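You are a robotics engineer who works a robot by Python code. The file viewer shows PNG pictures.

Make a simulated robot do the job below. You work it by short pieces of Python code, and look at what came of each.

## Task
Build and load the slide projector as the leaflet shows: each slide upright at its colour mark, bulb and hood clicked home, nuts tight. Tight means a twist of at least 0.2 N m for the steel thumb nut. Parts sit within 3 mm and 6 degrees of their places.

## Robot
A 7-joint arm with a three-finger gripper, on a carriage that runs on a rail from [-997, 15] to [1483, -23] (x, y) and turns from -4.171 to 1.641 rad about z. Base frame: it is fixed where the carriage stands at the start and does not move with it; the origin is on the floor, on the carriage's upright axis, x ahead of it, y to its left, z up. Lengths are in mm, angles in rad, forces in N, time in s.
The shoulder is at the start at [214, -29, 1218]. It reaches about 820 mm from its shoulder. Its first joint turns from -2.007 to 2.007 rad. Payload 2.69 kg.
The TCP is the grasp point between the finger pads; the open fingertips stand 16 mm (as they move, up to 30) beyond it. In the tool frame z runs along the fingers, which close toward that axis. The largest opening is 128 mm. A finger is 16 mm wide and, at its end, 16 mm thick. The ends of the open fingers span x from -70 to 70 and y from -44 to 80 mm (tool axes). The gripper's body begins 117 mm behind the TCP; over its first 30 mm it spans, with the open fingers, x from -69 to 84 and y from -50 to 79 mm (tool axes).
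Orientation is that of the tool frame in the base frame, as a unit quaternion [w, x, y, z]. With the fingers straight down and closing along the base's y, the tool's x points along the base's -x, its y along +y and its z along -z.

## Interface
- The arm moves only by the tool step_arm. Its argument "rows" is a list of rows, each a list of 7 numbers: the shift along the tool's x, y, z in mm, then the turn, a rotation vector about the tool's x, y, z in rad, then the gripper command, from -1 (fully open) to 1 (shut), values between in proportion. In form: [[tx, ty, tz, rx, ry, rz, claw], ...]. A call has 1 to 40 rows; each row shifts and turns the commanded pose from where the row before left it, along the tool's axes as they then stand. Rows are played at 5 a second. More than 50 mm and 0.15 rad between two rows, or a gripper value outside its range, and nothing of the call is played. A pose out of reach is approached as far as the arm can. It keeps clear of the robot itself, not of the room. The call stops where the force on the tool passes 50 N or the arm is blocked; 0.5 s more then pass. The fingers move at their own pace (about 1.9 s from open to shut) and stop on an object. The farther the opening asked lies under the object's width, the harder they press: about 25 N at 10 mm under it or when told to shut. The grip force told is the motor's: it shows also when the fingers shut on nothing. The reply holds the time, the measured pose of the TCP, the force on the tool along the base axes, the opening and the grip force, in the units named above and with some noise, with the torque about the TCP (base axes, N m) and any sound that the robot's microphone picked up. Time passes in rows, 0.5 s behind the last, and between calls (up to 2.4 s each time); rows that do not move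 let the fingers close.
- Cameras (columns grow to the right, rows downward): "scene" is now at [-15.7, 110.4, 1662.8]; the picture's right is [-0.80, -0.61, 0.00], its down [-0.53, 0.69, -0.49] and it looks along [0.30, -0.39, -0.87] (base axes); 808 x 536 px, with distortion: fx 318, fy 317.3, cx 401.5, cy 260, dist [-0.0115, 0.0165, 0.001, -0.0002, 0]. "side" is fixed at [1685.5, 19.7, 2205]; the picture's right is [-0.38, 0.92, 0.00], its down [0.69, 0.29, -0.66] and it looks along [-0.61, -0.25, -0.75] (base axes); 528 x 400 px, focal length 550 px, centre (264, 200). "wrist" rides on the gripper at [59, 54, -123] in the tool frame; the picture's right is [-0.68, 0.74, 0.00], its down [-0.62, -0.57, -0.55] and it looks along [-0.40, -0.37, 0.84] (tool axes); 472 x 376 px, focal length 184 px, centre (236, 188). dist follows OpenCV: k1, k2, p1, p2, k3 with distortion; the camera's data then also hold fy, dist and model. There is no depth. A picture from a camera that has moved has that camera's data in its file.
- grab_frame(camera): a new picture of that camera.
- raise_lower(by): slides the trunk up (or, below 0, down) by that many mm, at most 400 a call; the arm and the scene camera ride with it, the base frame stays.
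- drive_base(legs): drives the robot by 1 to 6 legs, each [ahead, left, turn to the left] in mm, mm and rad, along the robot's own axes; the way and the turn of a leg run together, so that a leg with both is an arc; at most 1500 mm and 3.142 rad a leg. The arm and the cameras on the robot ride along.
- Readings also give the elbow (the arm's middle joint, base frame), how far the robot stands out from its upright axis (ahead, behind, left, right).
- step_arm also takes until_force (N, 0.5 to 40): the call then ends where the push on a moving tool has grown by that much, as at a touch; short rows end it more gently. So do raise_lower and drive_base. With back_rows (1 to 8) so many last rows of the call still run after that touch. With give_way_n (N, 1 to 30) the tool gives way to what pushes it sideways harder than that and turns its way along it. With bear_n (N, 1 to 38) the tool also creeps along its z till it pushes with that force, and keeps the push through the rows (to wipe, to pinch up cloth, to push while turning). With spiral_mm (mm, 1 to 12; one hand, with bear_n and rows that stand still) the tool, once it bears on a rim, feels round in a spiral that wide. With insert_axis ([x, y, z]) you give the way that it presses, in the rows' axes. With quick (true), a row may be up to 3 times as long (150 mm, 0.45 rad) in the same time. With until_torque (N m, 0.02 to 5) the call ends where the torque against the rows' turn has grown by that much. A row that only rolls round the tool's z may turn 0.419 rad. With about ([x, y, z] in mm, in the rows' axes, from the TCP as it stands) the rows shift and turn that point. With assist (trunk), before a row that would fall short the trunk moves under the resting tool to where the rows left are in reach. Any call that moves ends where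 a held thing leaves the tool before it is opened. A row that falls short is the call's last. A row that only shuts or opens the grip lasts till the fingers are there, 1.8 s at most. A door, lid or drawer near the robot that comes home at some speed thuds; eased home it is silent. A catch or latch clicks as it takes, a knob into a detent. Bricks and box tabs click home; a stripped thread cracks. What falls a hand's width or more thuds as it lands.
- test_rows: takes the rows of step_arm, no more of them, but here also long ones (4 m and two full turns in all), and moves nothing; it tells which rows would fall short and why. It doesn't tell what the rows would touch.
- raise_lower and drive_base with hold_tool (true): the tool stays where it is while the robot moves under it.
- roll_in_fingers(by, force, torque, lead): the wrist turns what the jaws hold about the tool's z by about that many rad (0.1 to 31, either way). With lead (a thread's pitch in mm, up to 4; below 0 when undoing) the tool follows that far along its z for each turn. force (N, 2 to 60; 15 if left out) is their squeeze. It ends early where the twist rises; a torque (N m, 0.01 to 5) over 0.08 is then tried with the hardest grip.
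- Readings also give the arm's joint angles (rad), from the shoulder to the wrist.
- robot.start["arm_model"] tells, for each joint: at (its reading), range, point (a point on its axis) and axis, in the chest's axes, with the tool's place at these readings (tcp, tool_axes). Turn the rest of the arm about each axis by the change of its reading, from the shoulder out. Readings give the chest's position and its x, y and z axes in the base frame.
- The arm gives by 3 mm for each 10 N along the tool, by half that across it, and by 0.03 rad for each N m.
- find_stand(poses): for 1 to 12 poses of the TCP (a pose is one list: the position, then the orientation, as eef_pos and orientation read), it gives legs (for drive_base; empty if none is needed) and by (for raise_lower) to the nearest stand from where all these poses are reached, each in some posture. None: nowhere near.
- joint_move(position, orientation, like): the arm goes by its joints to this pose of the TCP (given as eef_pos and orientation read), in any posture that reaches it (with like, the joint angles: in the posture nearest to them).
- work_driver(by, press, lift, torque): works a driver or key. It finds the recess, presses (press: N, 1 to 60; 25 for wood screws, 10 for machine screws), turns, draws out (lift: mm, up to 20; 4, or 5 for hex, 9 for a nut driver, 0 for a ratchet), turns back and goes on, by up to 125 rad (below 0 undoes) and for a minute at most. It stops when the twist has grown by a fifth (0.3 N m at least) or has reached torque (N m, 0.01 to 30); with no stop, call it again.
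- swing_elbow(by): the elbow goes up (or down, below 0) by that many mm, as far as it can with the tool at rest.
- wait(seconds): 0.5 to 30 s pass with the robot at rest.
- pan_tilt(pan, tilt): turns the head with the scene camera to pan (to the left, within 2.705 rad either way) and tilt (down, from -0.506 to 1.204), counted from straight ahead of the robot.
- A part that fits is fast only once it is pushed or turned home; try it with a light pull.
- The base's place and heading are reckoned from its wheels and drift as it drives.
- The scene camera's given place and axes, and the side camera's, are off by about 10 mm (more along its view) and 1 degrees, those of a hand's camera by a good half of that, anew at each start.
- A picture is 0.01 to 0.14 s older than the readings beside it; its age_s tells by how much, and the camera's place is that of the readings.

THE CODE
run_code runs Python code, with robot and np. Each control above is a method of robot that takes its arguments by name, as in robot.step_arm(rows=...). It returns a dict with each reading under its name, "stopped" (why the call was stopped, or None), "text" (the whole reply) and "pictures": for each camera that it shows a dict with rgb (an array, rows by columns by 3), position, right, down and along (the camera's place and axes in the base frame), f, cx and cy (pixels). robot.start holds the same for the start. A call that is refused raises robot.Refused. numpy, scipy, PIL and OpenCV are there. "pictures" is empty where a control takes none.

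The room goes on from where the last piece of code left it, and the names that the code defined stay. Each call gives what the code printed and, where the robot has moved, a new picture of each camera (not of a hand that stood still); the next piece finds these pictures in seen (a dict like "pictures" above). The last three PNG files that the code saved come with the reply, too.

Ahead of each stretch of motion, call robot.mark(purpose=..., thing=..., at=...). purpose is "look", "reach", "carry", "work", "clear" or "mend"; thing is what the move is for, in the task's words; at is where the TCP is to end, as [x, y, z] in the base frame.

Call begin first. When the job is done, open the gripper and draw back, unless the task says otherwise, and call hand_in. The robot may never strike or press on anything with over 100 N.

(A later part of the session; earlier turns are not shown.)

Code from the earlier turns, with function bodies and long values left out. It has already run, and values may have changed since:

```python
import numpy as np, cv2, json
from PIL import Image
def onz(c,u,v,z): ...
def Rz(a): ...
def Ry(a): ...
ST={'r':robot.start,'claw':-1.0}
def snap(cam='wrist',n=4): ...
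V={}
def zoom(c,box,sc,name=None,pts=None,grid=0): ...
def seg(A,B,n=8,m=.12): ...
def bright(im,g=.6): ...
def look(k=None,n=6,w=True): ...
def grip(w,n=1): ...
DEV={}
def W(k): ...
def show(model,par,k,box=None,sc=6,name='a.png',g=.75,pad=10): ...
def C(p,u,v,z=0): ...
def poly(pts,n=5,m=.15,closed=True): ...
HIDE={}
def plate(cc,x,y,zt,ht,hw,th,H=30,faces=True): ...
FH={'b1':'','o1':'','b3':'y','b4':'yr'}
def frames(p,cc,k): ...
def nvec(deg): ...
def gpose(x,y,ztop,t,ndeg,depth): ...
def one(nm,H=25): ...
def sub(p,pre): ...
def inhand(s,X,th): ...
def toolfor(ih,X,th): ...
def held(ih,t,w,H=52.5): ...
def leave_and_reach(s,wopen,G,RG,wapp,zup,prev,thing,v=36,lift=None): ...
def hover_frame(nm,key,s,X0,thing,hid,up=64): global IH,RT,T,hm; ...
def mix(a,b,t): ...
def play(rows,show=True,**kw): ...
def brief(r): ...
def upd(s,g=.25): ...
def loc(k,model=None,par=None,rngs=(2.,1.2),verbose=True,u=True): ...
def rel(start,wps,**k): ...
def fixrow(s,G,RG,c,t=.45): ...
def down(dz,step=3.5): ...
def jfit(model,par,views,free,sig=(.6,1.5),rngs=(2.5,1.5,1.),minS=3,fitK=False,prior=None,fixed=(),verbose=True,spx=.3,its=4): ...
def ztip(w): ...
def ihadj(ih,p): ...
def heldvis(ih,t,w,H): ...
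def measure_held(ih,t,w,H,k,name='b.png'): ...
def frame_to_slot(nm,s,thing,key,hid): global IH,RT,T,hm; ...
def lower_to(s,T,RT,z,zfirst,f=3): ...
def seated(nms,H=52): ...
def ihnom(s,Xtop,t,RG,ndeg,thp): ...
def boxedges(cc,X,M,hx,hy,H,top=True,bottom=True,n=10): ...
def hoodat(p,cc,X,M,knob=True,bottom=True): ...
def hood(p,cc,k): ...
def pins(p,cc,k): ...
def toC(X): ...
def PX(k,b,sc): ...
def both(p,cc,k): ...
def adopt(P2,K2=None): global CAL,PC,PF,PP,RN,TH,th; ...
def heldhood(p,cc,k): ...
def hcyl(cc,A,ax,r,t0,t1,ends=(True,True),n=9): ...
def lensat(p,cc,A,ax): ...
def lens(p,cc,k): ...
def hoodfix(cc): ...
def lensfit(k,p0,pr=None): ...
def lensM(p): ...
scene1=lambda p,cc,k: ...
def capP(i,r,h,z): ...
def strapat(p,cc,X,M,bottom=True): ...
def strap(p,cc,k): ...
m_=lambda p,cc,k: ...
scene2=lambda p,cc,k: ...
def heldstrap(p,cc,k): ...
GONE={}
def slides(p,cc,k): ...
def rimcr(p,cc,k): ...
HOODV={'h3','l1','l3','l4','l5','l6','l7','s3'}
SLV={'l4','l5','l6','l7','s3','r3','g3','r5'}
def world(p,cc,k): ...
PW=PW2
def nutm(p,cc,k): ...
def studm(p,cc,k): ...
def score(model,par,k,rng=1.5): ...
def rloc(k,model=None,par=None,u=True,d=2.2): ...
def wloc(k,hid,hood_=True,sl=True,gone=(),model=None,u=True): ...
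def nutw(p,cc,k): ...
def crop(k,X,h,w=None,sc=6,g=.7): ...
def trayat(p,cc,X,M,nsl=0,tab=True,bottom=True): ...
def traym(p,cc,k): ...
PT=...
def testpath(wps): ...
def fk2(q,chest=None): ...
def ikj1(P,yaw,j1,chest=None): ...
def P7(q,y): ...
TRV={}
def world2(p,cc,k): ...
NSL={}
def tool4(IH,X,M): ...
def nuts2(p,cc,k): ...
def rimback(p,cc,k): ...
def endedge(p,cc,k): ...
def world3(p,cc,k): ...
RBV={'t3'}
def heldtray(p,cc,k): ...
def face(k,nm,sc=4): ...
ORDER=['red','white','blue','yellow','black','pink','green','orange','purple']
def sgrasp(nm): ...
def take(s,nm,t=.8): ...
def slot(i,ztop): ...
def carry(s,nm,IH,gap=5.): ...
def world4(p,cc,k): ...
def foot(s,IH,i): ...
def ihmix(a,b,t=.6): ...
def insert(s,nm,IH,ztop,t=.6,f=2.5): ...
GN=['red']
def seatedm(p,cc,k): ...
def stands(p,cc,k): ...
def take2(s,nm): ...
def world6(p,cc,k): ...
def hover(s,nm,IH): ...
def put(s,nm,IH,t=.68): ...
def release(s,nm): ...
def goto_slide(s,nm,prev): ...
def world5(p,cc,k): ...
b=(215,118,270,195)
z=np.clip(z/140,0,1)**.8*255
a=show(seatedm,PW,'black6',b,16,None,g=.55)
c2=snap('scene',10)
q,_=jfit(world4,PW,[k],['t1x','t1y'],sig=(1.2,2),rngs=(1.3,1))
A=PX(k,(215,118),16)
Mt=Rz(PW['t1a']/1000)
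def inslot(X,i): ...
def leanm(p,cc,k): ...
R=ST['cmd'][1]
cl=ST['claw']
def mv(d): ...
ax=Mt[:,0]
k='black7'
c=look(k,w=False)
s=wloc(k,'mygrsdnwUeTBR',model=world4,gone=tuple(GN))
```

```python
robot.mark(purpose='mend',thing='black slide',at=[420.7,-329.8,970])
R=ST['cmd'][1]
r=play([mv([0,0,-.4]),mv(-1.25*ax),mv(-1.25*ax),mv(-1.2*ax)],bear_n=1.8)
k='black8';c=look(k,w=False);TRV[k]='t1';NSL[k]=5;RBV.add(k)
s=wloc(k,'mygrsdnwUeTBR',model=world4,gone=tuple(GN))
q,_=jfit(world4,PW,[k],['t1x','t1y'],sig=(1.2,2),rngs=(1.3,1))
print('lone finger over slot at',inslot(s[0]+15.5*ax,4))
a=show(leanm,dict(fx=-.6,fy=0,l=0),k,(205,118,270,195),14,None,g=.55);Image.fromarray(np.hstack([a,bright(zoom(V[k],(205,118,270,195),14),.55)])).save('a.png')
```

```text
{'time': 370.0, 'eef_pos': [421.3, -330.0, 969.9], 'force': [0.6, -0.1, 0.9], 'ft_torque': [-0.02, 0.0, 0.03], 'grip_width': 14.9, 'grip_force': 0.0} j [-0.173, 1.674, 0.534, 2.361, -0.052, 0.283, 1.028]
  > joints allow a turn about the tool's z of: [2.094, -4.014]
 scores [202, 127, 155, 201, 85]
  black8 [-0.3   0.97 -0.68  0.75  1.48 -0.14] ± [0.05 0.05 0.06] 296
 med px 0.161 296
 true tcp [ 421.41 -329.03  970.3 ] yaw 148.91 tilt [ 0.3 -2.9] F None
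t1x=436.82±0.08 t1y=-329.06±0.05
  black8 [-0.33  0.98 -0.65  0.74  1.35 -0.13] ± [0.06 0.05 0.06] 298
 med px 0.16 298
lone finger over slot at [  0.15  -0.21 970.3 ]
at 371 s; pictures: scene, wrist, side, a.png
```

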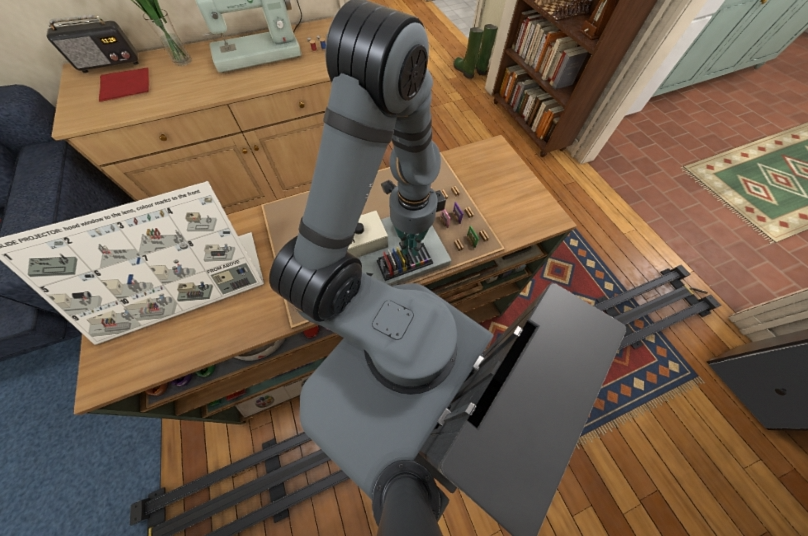

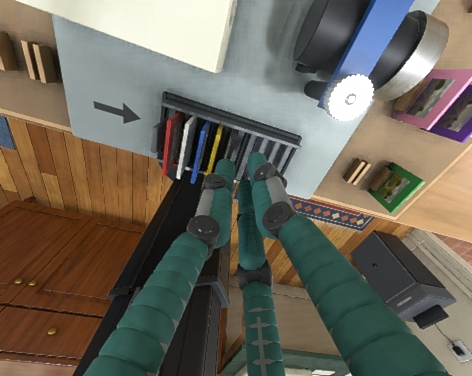

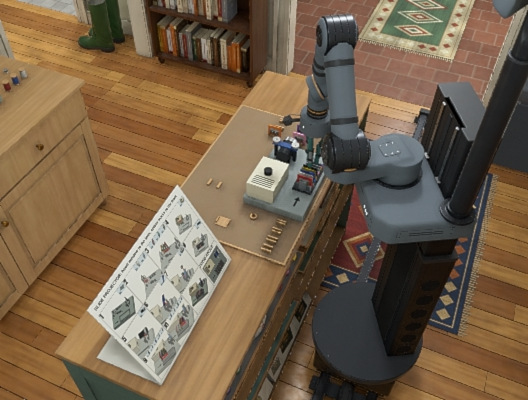

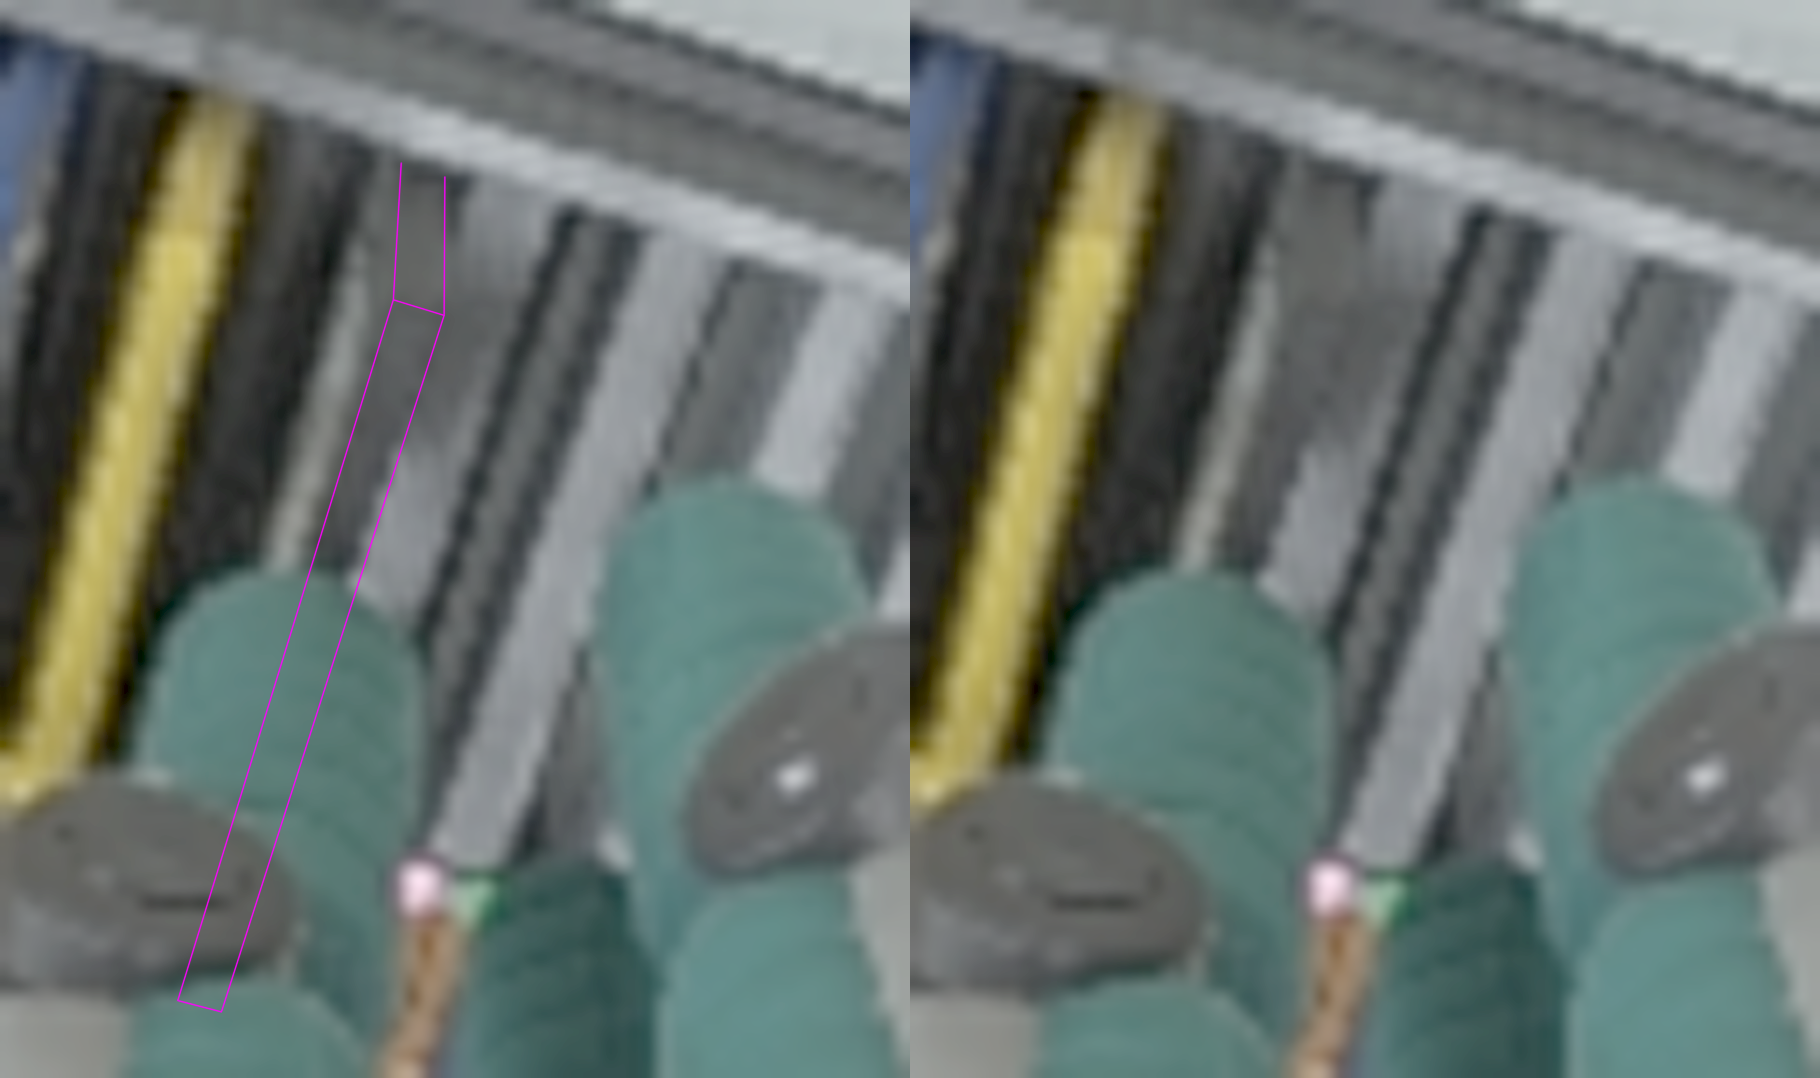

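```python
def put(s,nm,IH,t=.6):
    i=ORDER.index(nm);r=insert(s,nm,IH,971.5-IH[0][2],t)
    k=nm+'4';c=look(k,w=False);TRV[k]='t1';NSL[k]=len(GN);RBV.add(k)
    s=wloc(k,'mygrsdnwUeTBR',model=world4,gone=tuple(GN)+(nm,))
    X=foot(s,IH,i);print('top z',X[2],'stopped',r['stopped'])
    Image.fromarray(bright(zoom(c,(180,105,300,200),8),.75)).save('a.png')
    return s,(X[2]<955.5)
def release(s,nm):
    p=s[0];robot.mark(purpose='clear',thing=nm+' slide',at=[p[0],p[1],988])
    r=play(grip(12.7),show=False);GN.append(nm);print('w',r['grip_width'])
    k=nm+'5';c=look(k,w=False);TRV[k]='t1';NSL[k]=len(GN);RBV.add(k)
    s=wloc(k,'mygrsdnwUeTBR',model=world4,gone=tuple(GN),u=False)
    q,_=jfit(world4,PW,[k],['t1x','t1y'],sig=(1.2,2),rngs=(1.3,1))
    for n_ in ['t1x','t1y']:PW[n_]=q[n_]
    a=show(seatedm,PW,k,(180,105,300,200),8,None);Image.fromarray(np.hstack([a,bright(zoom(V[k],(180,105,300,200),8),.75)])).save('a.png')
    return s,0
s=goto_slide(s,'pink','black')
G=sgrasp('pink');assert np.linalg.norm((s[0]-G)[:2])<3
s,IH0=take2(s,'pink')
s,IH=hover(s,'pink',IH0)
```

```text
10 every row is in reach
{'time': 372.9, 'eef_pos': [257.8, -430.3, 941.4], 'force': [0.1, 0.7, -1.5], 'ft_torque': [0.01, -0.03, 0.03], 'grip_width': 22.1, 'grip_force': 0.1} j [0.244, 1.248, 0.864, 1.707, -0.169, 0.67, 0.946]
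  > joints allow a turn about the tool's z of: [2.094, -4.189]
 scores [82, 56, 189, 43, 16]
  pink1 [-1.58  0.77  1.07  0.64  1.35  0.73] ± [0.06 0.08 0.15] 241
 med px 0.095 241
 true tcp [ 257.   -429.81  941.54] yaw 149.21 tilt [3.7 0.5] F [-0.44, -0.1, -0.18]
 true-cmd [-0.07 -1.48 -0.75] [ 0.5 -3.7  2.7]
{'time': 375.2, 'eef_pos': [257.8, -429.5, 928.8], 'force': [-1.0, 0.1, 0.5], 'ft_torque': [-0.03, -0.03, 0.01], 'grip_width': 8.2, 'grip_force': 25.0} j [0.237, 1.258, 0.899, 1.707, -0.155, 0.625, 0.953]
  > mean force: [-0.12, -0.48, 0.24]
  > joints allow a turn about the tool's z of: [2.094, -4.189]
 scores [171, 23, 171, 124, 170]
  pink2 [-0.99 -0.86 -0.41  1.34  0.82  0.56] ± [0.07 0.08 0.17] 204
 med px 0.087 204
 true tcp [ 257.55 -428.59  926.94] yaw 149.17 tilt [2.8 3.1] F [-0.12, -0.48, 0.24]
 true-cmd [ 0.47 -1.15 -0.8 ] [ 3.4 -5.1  3.7]
IH [ 2.65 -1.75 18.47]
12 every row is in reach
{'time': 377.9, 'eef_pos': [421.9, -329.2, 989.2], 'force': [0.0, -0.3, -0.3], 'ft_torque': [-0.04, 0.02, -0.03], 'grip_width': 8.2, 'grip_force': 24.8} j [-0.129, 1.63, 0.459, 2.379, -0.084, 0.358, 1.016]
  > joints allow a turn about the tool's z of: [1.92, -4.014]
 scores [190, 113, 164, 192, 68]
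  pink3 [-0.91  1.29 -0.64 -0.16 -0.45  0.19] ± [0.06 0.07 0.07] 284
 med px 0.154 284
 true tcp [ 420.8  -329.06  989.13] yaw 149.21 tilt [3.7 1.6] F [-0.13, -0.16, 0.02]
 true-cmd [-0.23 -0.    0.81] [-1.5 -3.6  3.8]
t1x=437.01±0.08 t1y=-329.02±0.05 t1a=-17.37±0.76
  pink3 [-0.83  1.36 -0.66 -0.51 -0.15  0.22] ± [0.07 0.07 0.07] 283
 med px 0.141 283
dn=-0.08±0.15 dl=-0.26±0.20 dz=0.03±0.54 rn=2.43±3.50 rl=-3.47±2.99 rz=0.17±4.25
 med px 0.118 34
 top [-0.23 -0.04  5.8 ] foot [-0.06 -0.13  5.8 ] rot [-1.8 -3.4  3.6]
 top [-0.31 -0.3   5.83] foot [ 0.03 -0.27  5.83] rot [ 0.6 -6.8  3.8]
qxblack=-0.36±0.09 qzblack=-1.18±0.63
 med px 0.332 167
at 378 s; pictures: scene, wrist, side, c.png, b.png
```

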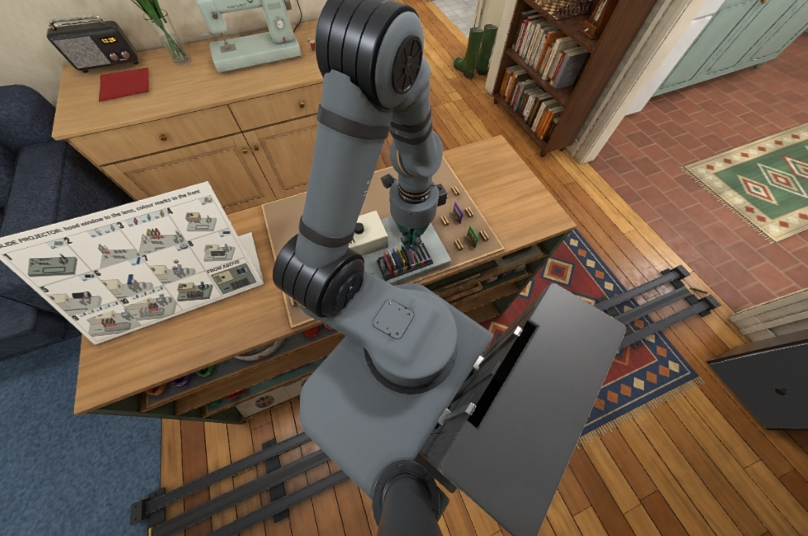

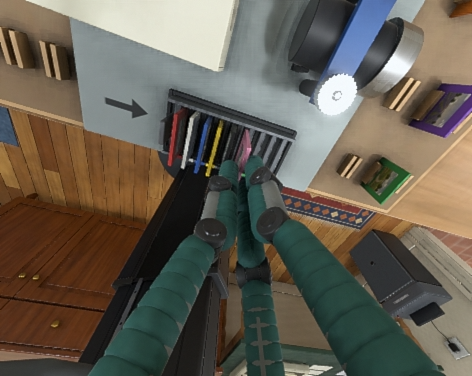

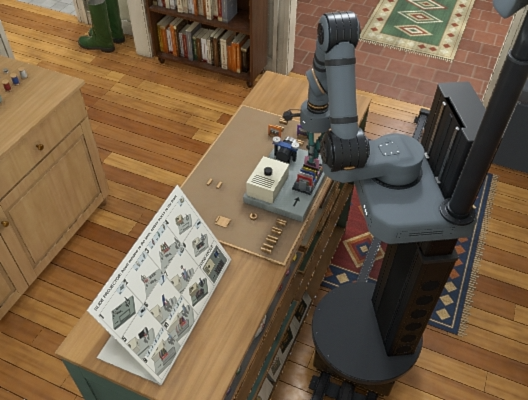

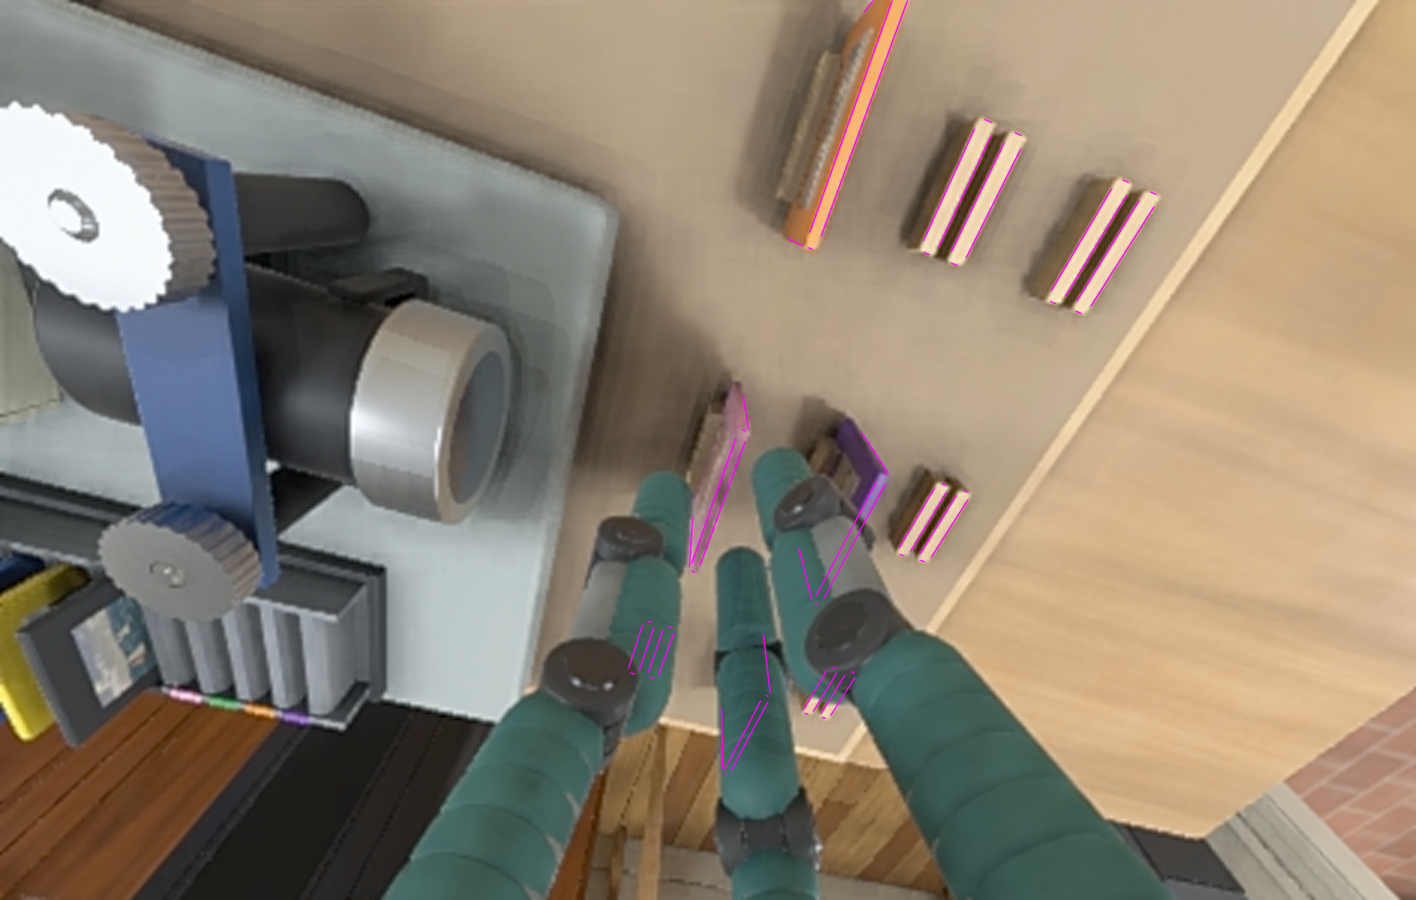

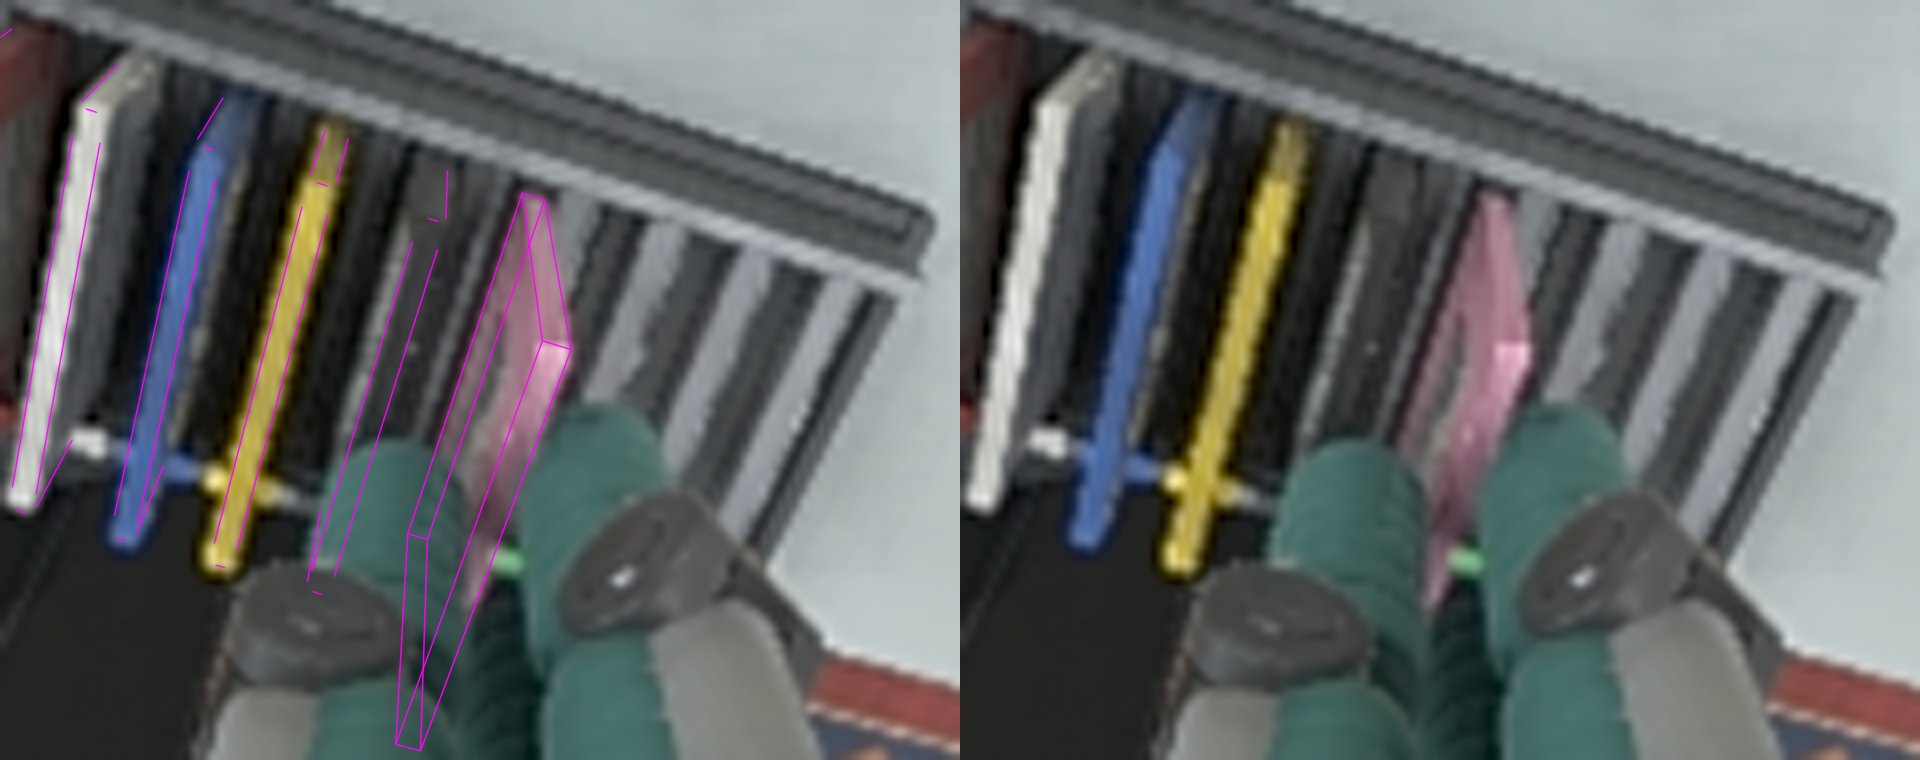

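```python
s,ok=put(s,'pink',IH,.55)
if ok: s,dz=release(s,'pink')
```

```text
{'time': 380.3, 'eef_pos': [421.1, -329.2, 969.1], 'force': [-0.7, 0.1, 0.8], 'ft_torque': [0.03, -0.04, 0.01], 'grip_width': 7.4, 'grip_force': 25.3} j [-0.147, 1.641, 0.527, 2.377, -0.089, 0.274, 1.079]
  > joints allow a turn about the tool's z of: [1.92, -4.189]
 scores [186, 148, 117, 183, 63]
  pink4 [ 0.06  0.41  0.35 -1.36  0.13  2.68] ± [0.05 0.05 0.06] 267
 med px 0.164 267
 true tcp [ 420.95 -328.78  970.36] yaw 148.76 tilt [-1.9  4.7] F None
 true-cmd [-0.29  0.06 -0.83] [ 2.1 -1.5 -2.6]
 top [ -0.31   0.06 -12.94] foot [ -0.3    0.21 -12.94] rot [ 3.  -0.1 -4.2]
top z 951.9036308766478 stopped None
w 12.7
 scores [184, 118, 161, 167, 57]
  pink5 [ 0.09  0.39  0.58 -1.81  1.43  2.38] ± [0.05 0.05 0.06] 264
 med px 0.151 264
 true tcp [ 421.33 -328.74  970.89] yaw 148.74 tilt [-4.5  4. ] F [0.16, -0.16, -0.34]
t1x=436.89±0.07 t1y=-329.05±0.05
  pink5 [ 0.05  0.36  0.58 -1.68  1.28  2.44] ± [0.06 0.06 0.06] 269
 med px 0.151 269
at 381 s; pictures: scene, wrist, side, a.png
```

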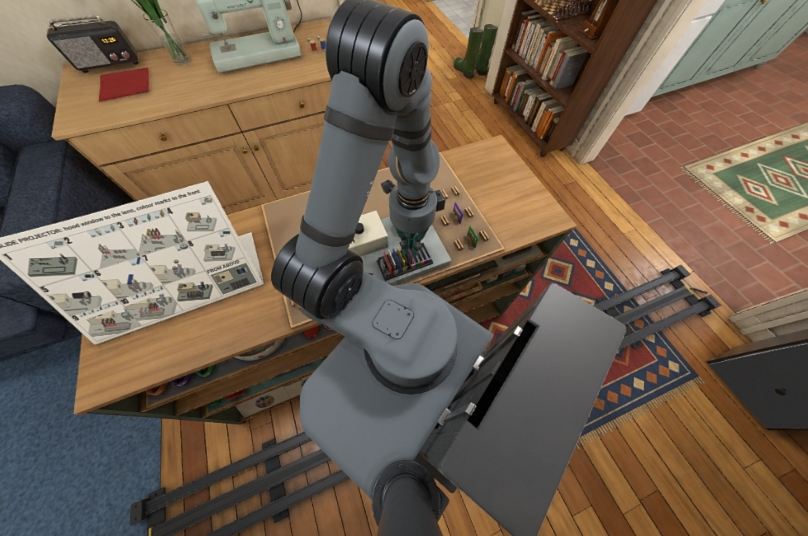

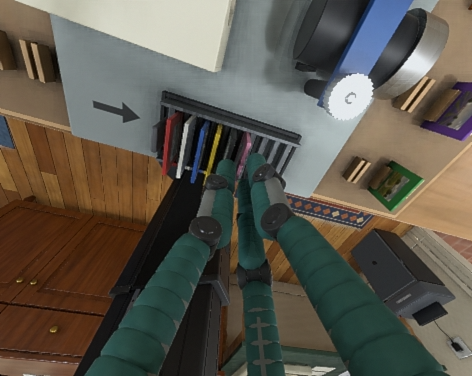

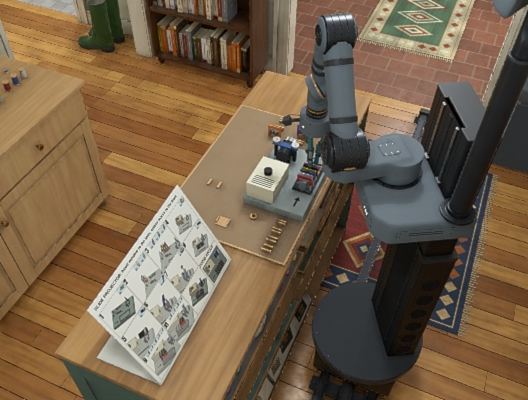

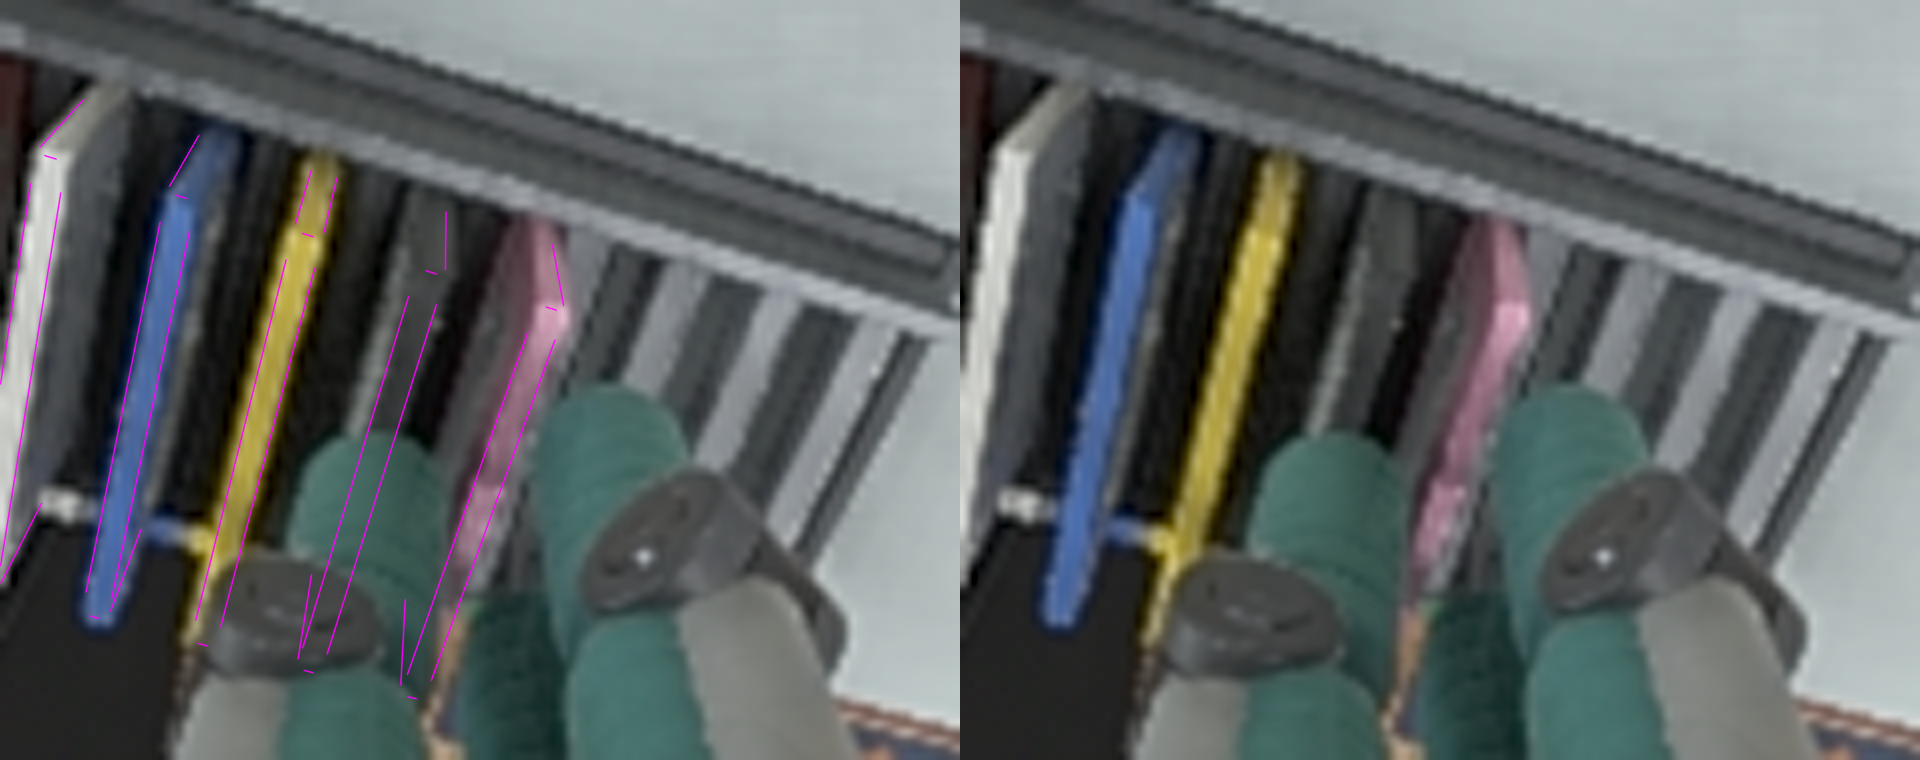

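```python
def world4(p,cc,k):
    out=world2(p,cc,k)+nuts2(p,cc,k)+stands(p,cc,k)
    if k in RBV: out+=rimback(p,cc,k)
    return out
s=goto_slide(s,'green','pink')
G=sgrasp('green');assert np.linalg.norm((s[0]-G)[:2])<3
s,IH0=take2(s,'green')
s,IH=hover(s,'green',IH0)
```

```text
10 every row is in reach
{'time': 383.6, 'eef_pos': [214.6, -333.3, 940.3], 'force': [-0.1, -0.7, -0.4], 'ft_torque': [0.02, 0.0, 0.0], 'grip_width': 22.6, 'grip_force': 0.1} j [0.358, 1.401, 0.817, 1.831, -0.143, 0.578, 0.703]
  > joints allow a turn about the tool's z of: [2.269, -3.84]
 scores [195, 68, 75, 154, 154]
  green1 [-0.61  0.   -1.78 -0.5   0.66  0.36] ± [0.05 0.08 0.08] 269
 med px 0.145 269
 true tcp [ 214.82 -332.09  940.27] yaw 149.17 tilt [4.6 1.7] F [-0.35, -0.1, -0.16]
 true-cmd [-0.94  0.66 -2.02] [ 1.7 -4.6  2.1]
{'time': 385.8, 'eef_pos': [216.7, -333.7, 928.8], 'force': [-0.4, -0.3, 0.6], 'ft_torque': [0.01, 0.0, 0.02], 'grip_width': 8.2, 'grip_force': 24.8} j [0.344, 1.417, 0.848, 1.836, -0.124, 0.525, 0.709]
  > mean force: [0.23, -0.26, 0.03]
  > joints allow a turn about the tool's z of: [2.269, -3.84]
 scores [171, 34, 50, 138, 158]
  green2 [-0.47 -0.51  0.23  0.37  0.4  -0.53] ± [0.06 0.07 0.07] 219
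 med px 0.11 219
 true tcp [ 215.79 -332.31  928.01] yaw 149.17 tilt [-2.5 -3.1] F [0.23, -0.26, 0.03]
 true-cmd [-0.5   0.84 -0.49] [-2.1 -0.3  3.4]
IH [ 2.93 -1.26 19.52]
11 every row is in reach
{'time': 388.6, 'eef_pos': [408.1, -330.3, 988.7], 'force': [-1.1, 0.9, -0.4], 'ft_torque': [0.01, 0.02, -0.01], 'grip_width': 8.2, 'grip_force': 25.1} j [-0.084, 1.613, 0.461, 2.374, -0.075, 0.351, 0.986]
  > joints allow a turn about the tool's z of: [1.92, -4.014]
 scores [366, 123, 366, 365, 204]
  green3 [-0.92  1.07 -0.06  0.33 -1.63  0.1 ] ± [0.06 0.05 0.06] 492
 med px 0.121 492
 true tcp [ 408.04 -329.45  989.06] yaw 149.14 tilt [-2.  -4.4] F [-0.32, 0.14, 0.14]
 true-cmd [-0.46 -1.33 -0.31] [-1.2  2.   2.3]
t1x=436.89±0.08 t1y=-329.04±0.05 t1a=-17.07±0.75
  green3 [-0.92  1.08 -0.06  0.31 -1.67  0.11] ± [0.06 0.05 0.06] 491
 med px 0.121 491
dn=0.02±0.14 dl=-0.47±0.19 dz=-0.01±0.54 rn=-6.91±3.75 rl=-8.64±2.88 rz=2.14±4.35
 med px 0.188 34
 top [-0.48 -1.36  4.69] foot [-0.58 -1.42  4.69] rot [-1.3  1.9  2. ]
 top [-0.46 -1.83  4.69] foot [-0.13 -2.24  4.69] rot [-8.2 -6.7  4.2]
qxpink=-0.58±0.08 qzpink=-4.74±0.60
 med px 0.303 189
at 389 s; pictures: scene, wrist, side, c.png, b.png
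```

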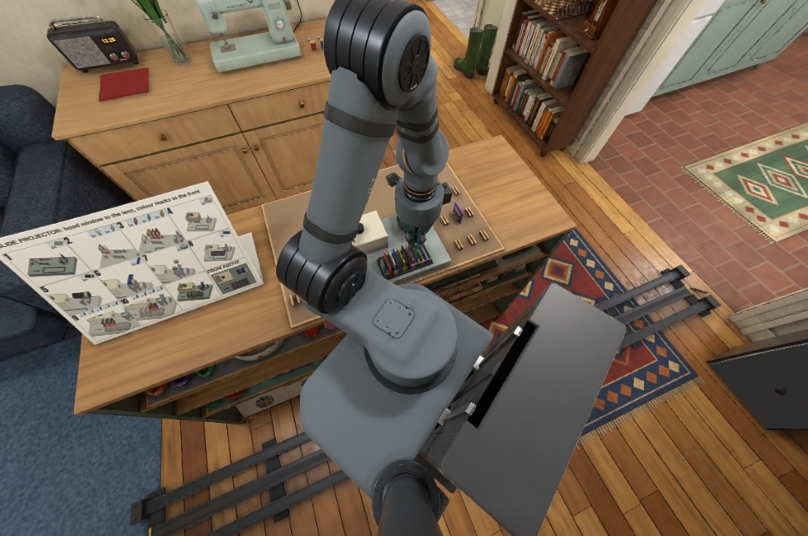

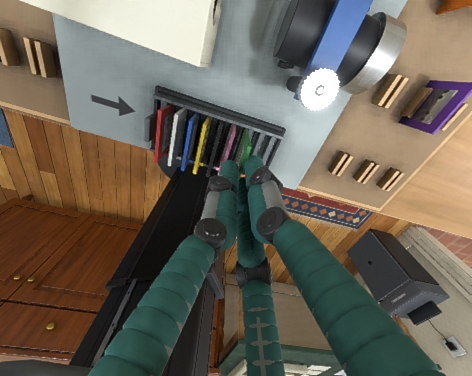

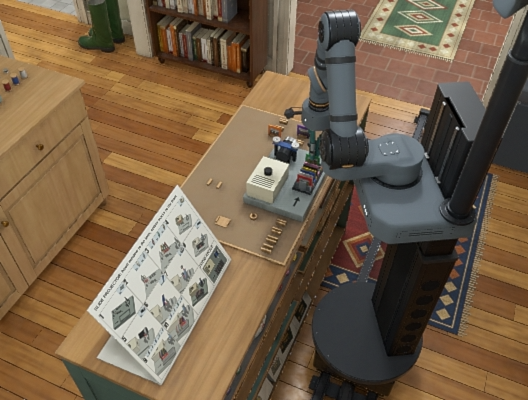

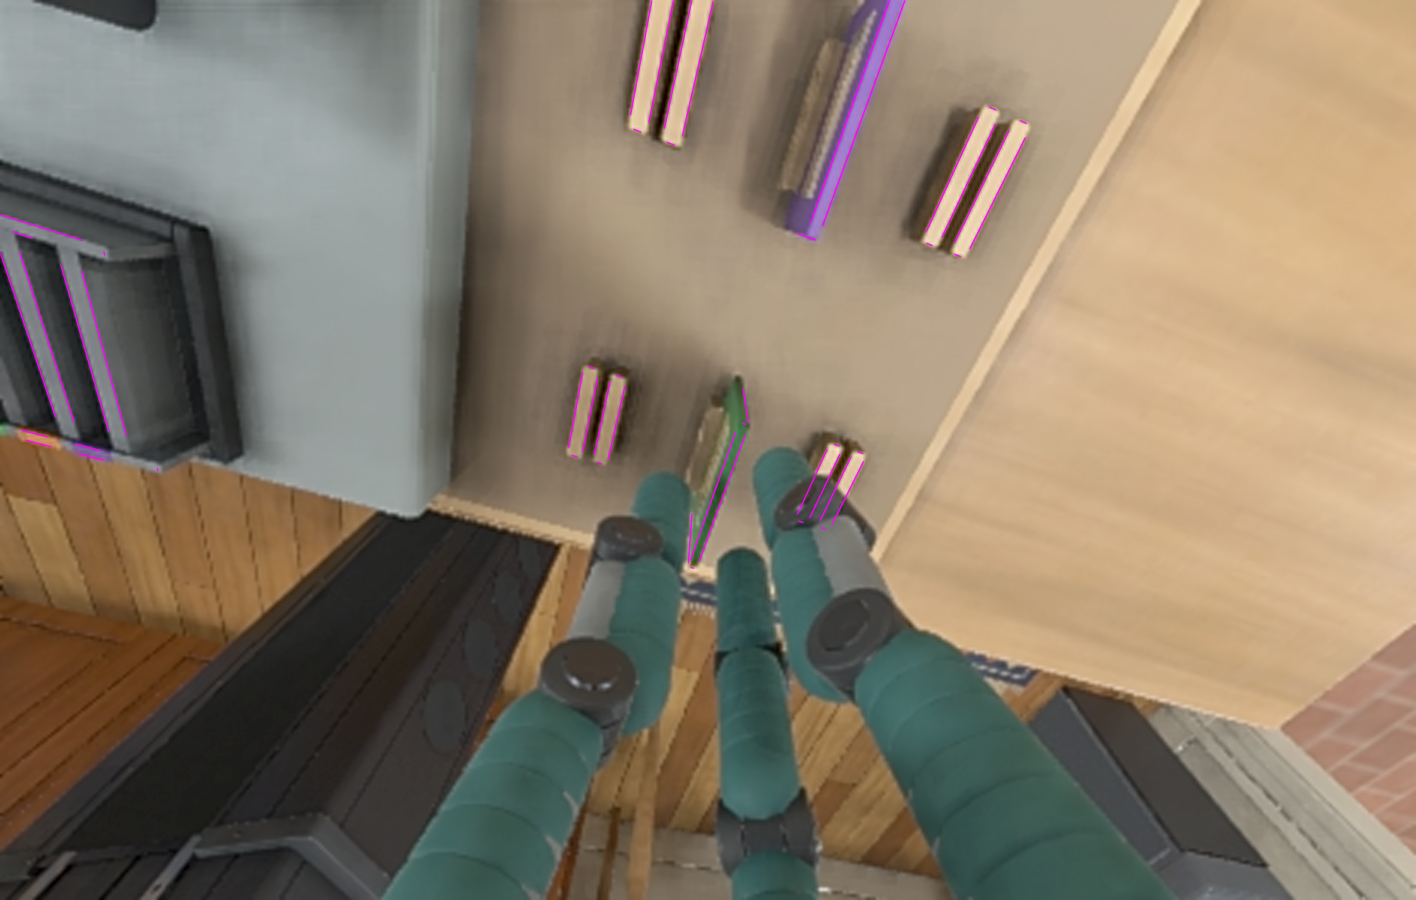

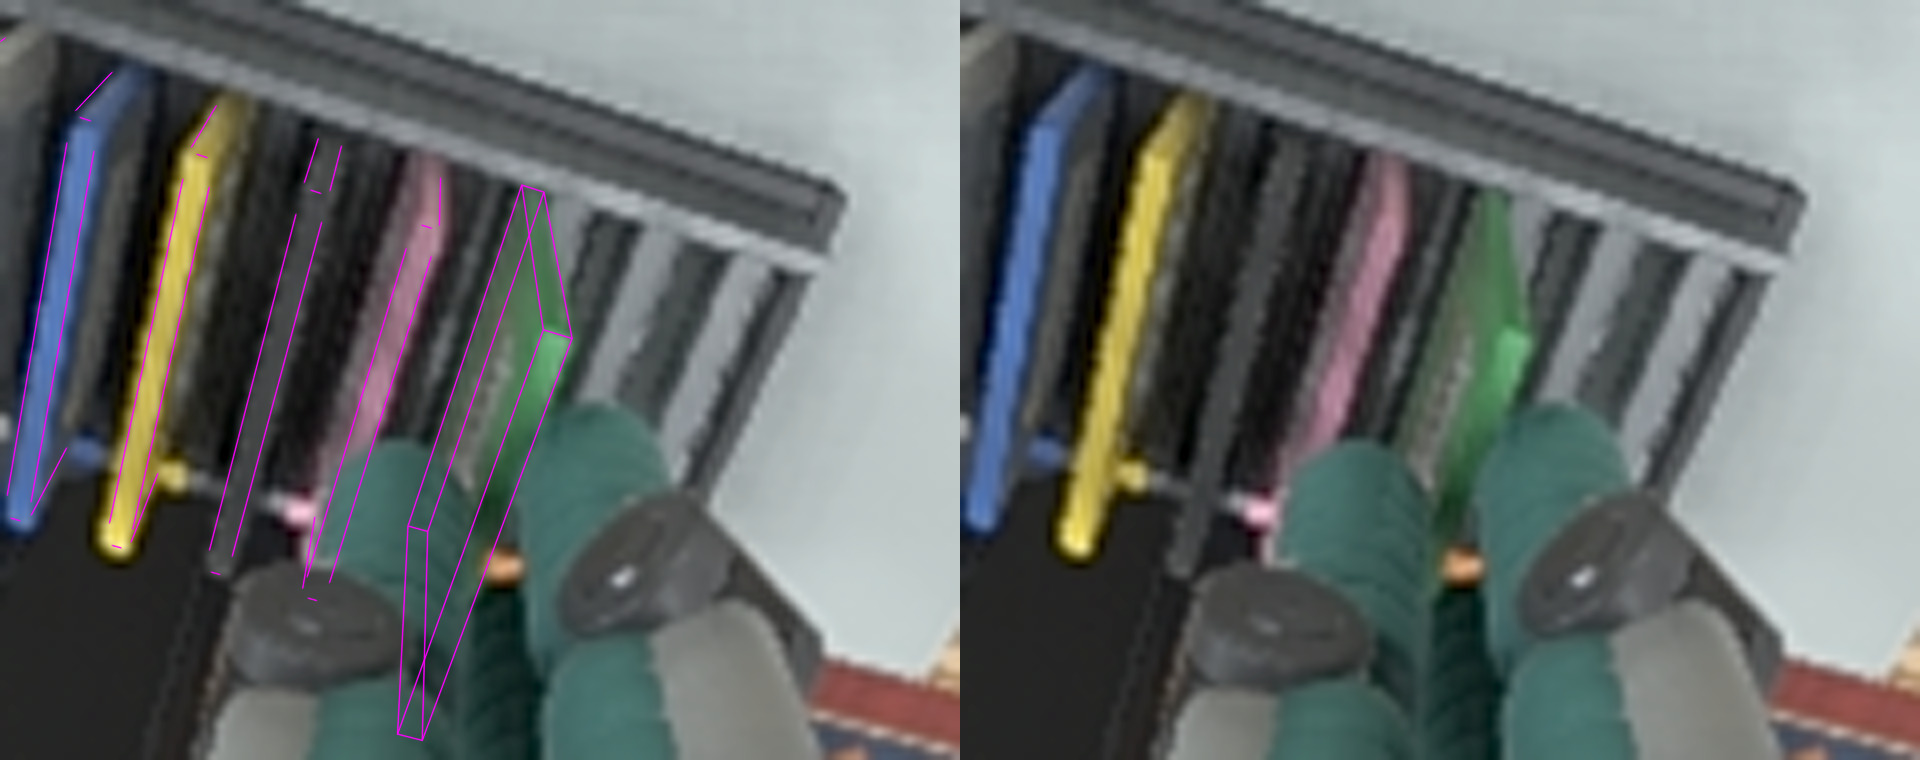

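```python
IH=ihmix(IH0,IH,.55)
s,ok=put(s,'green',IH,.68)
if ok: s,dz=release(s,'green')
```

```text
{'time': 390.8, 'eef_pos': [410.7, -328.3, 971.2], 'force': [-0.1, -0.4, 0.7], 'ft_torque': [0.0, 0.02, 0.03], 'grip_width': 8.2, 'grip_force': 25.0} j [-0.099, 1.632, 0.51, 2.377, -0.059, 0.288, 0.995]
  > joints allow a turn about the tool's z of: [1.92, -4.189]
 scores [334, 332, 143, 326, 178]
  green4 [ 0.41  0.36  0.3   0.17 -1.68 -0.62] ± [0.05 0.04 0.05] 430
 med px 0.115 430
 true tcp [ 409.47 -327.16  972.14] yaw 149.14 tilt [-2.3 -4.3] F None
 true-cmd [0.69 0.12 0.48] [-4.1  0.4  3.9]
 top [  0.92   0.8  -12.23] foot [  0.95   0.63 -12.23] rot [-3.5 -0.7  2.8]
top z 952.6135814668553 stopped None
w 12.8
 scores [326, 138, 326, 326, 174]
  green5 [-0.71  0.9   0.22 -1.14 -0.38  0.11] ± [0.05 0.04 0.05] 429
 med px 0.119 429
 true tcp [ 409.47 -327.38  972.  ] yaw 148.64 tilt [-2.  -4.6] F [0.07, 0.32, 0.18]
t1x=436.91±0.08 t1y=-328.98±0.05
  green5 [-0.7   0.93  0.22 -1.27 -0.32  0.17] ± [0.06 0.05 0.05] 429
 med px 0.118 429
at 391 s; pictures: scene, wrist, side, a.png
```

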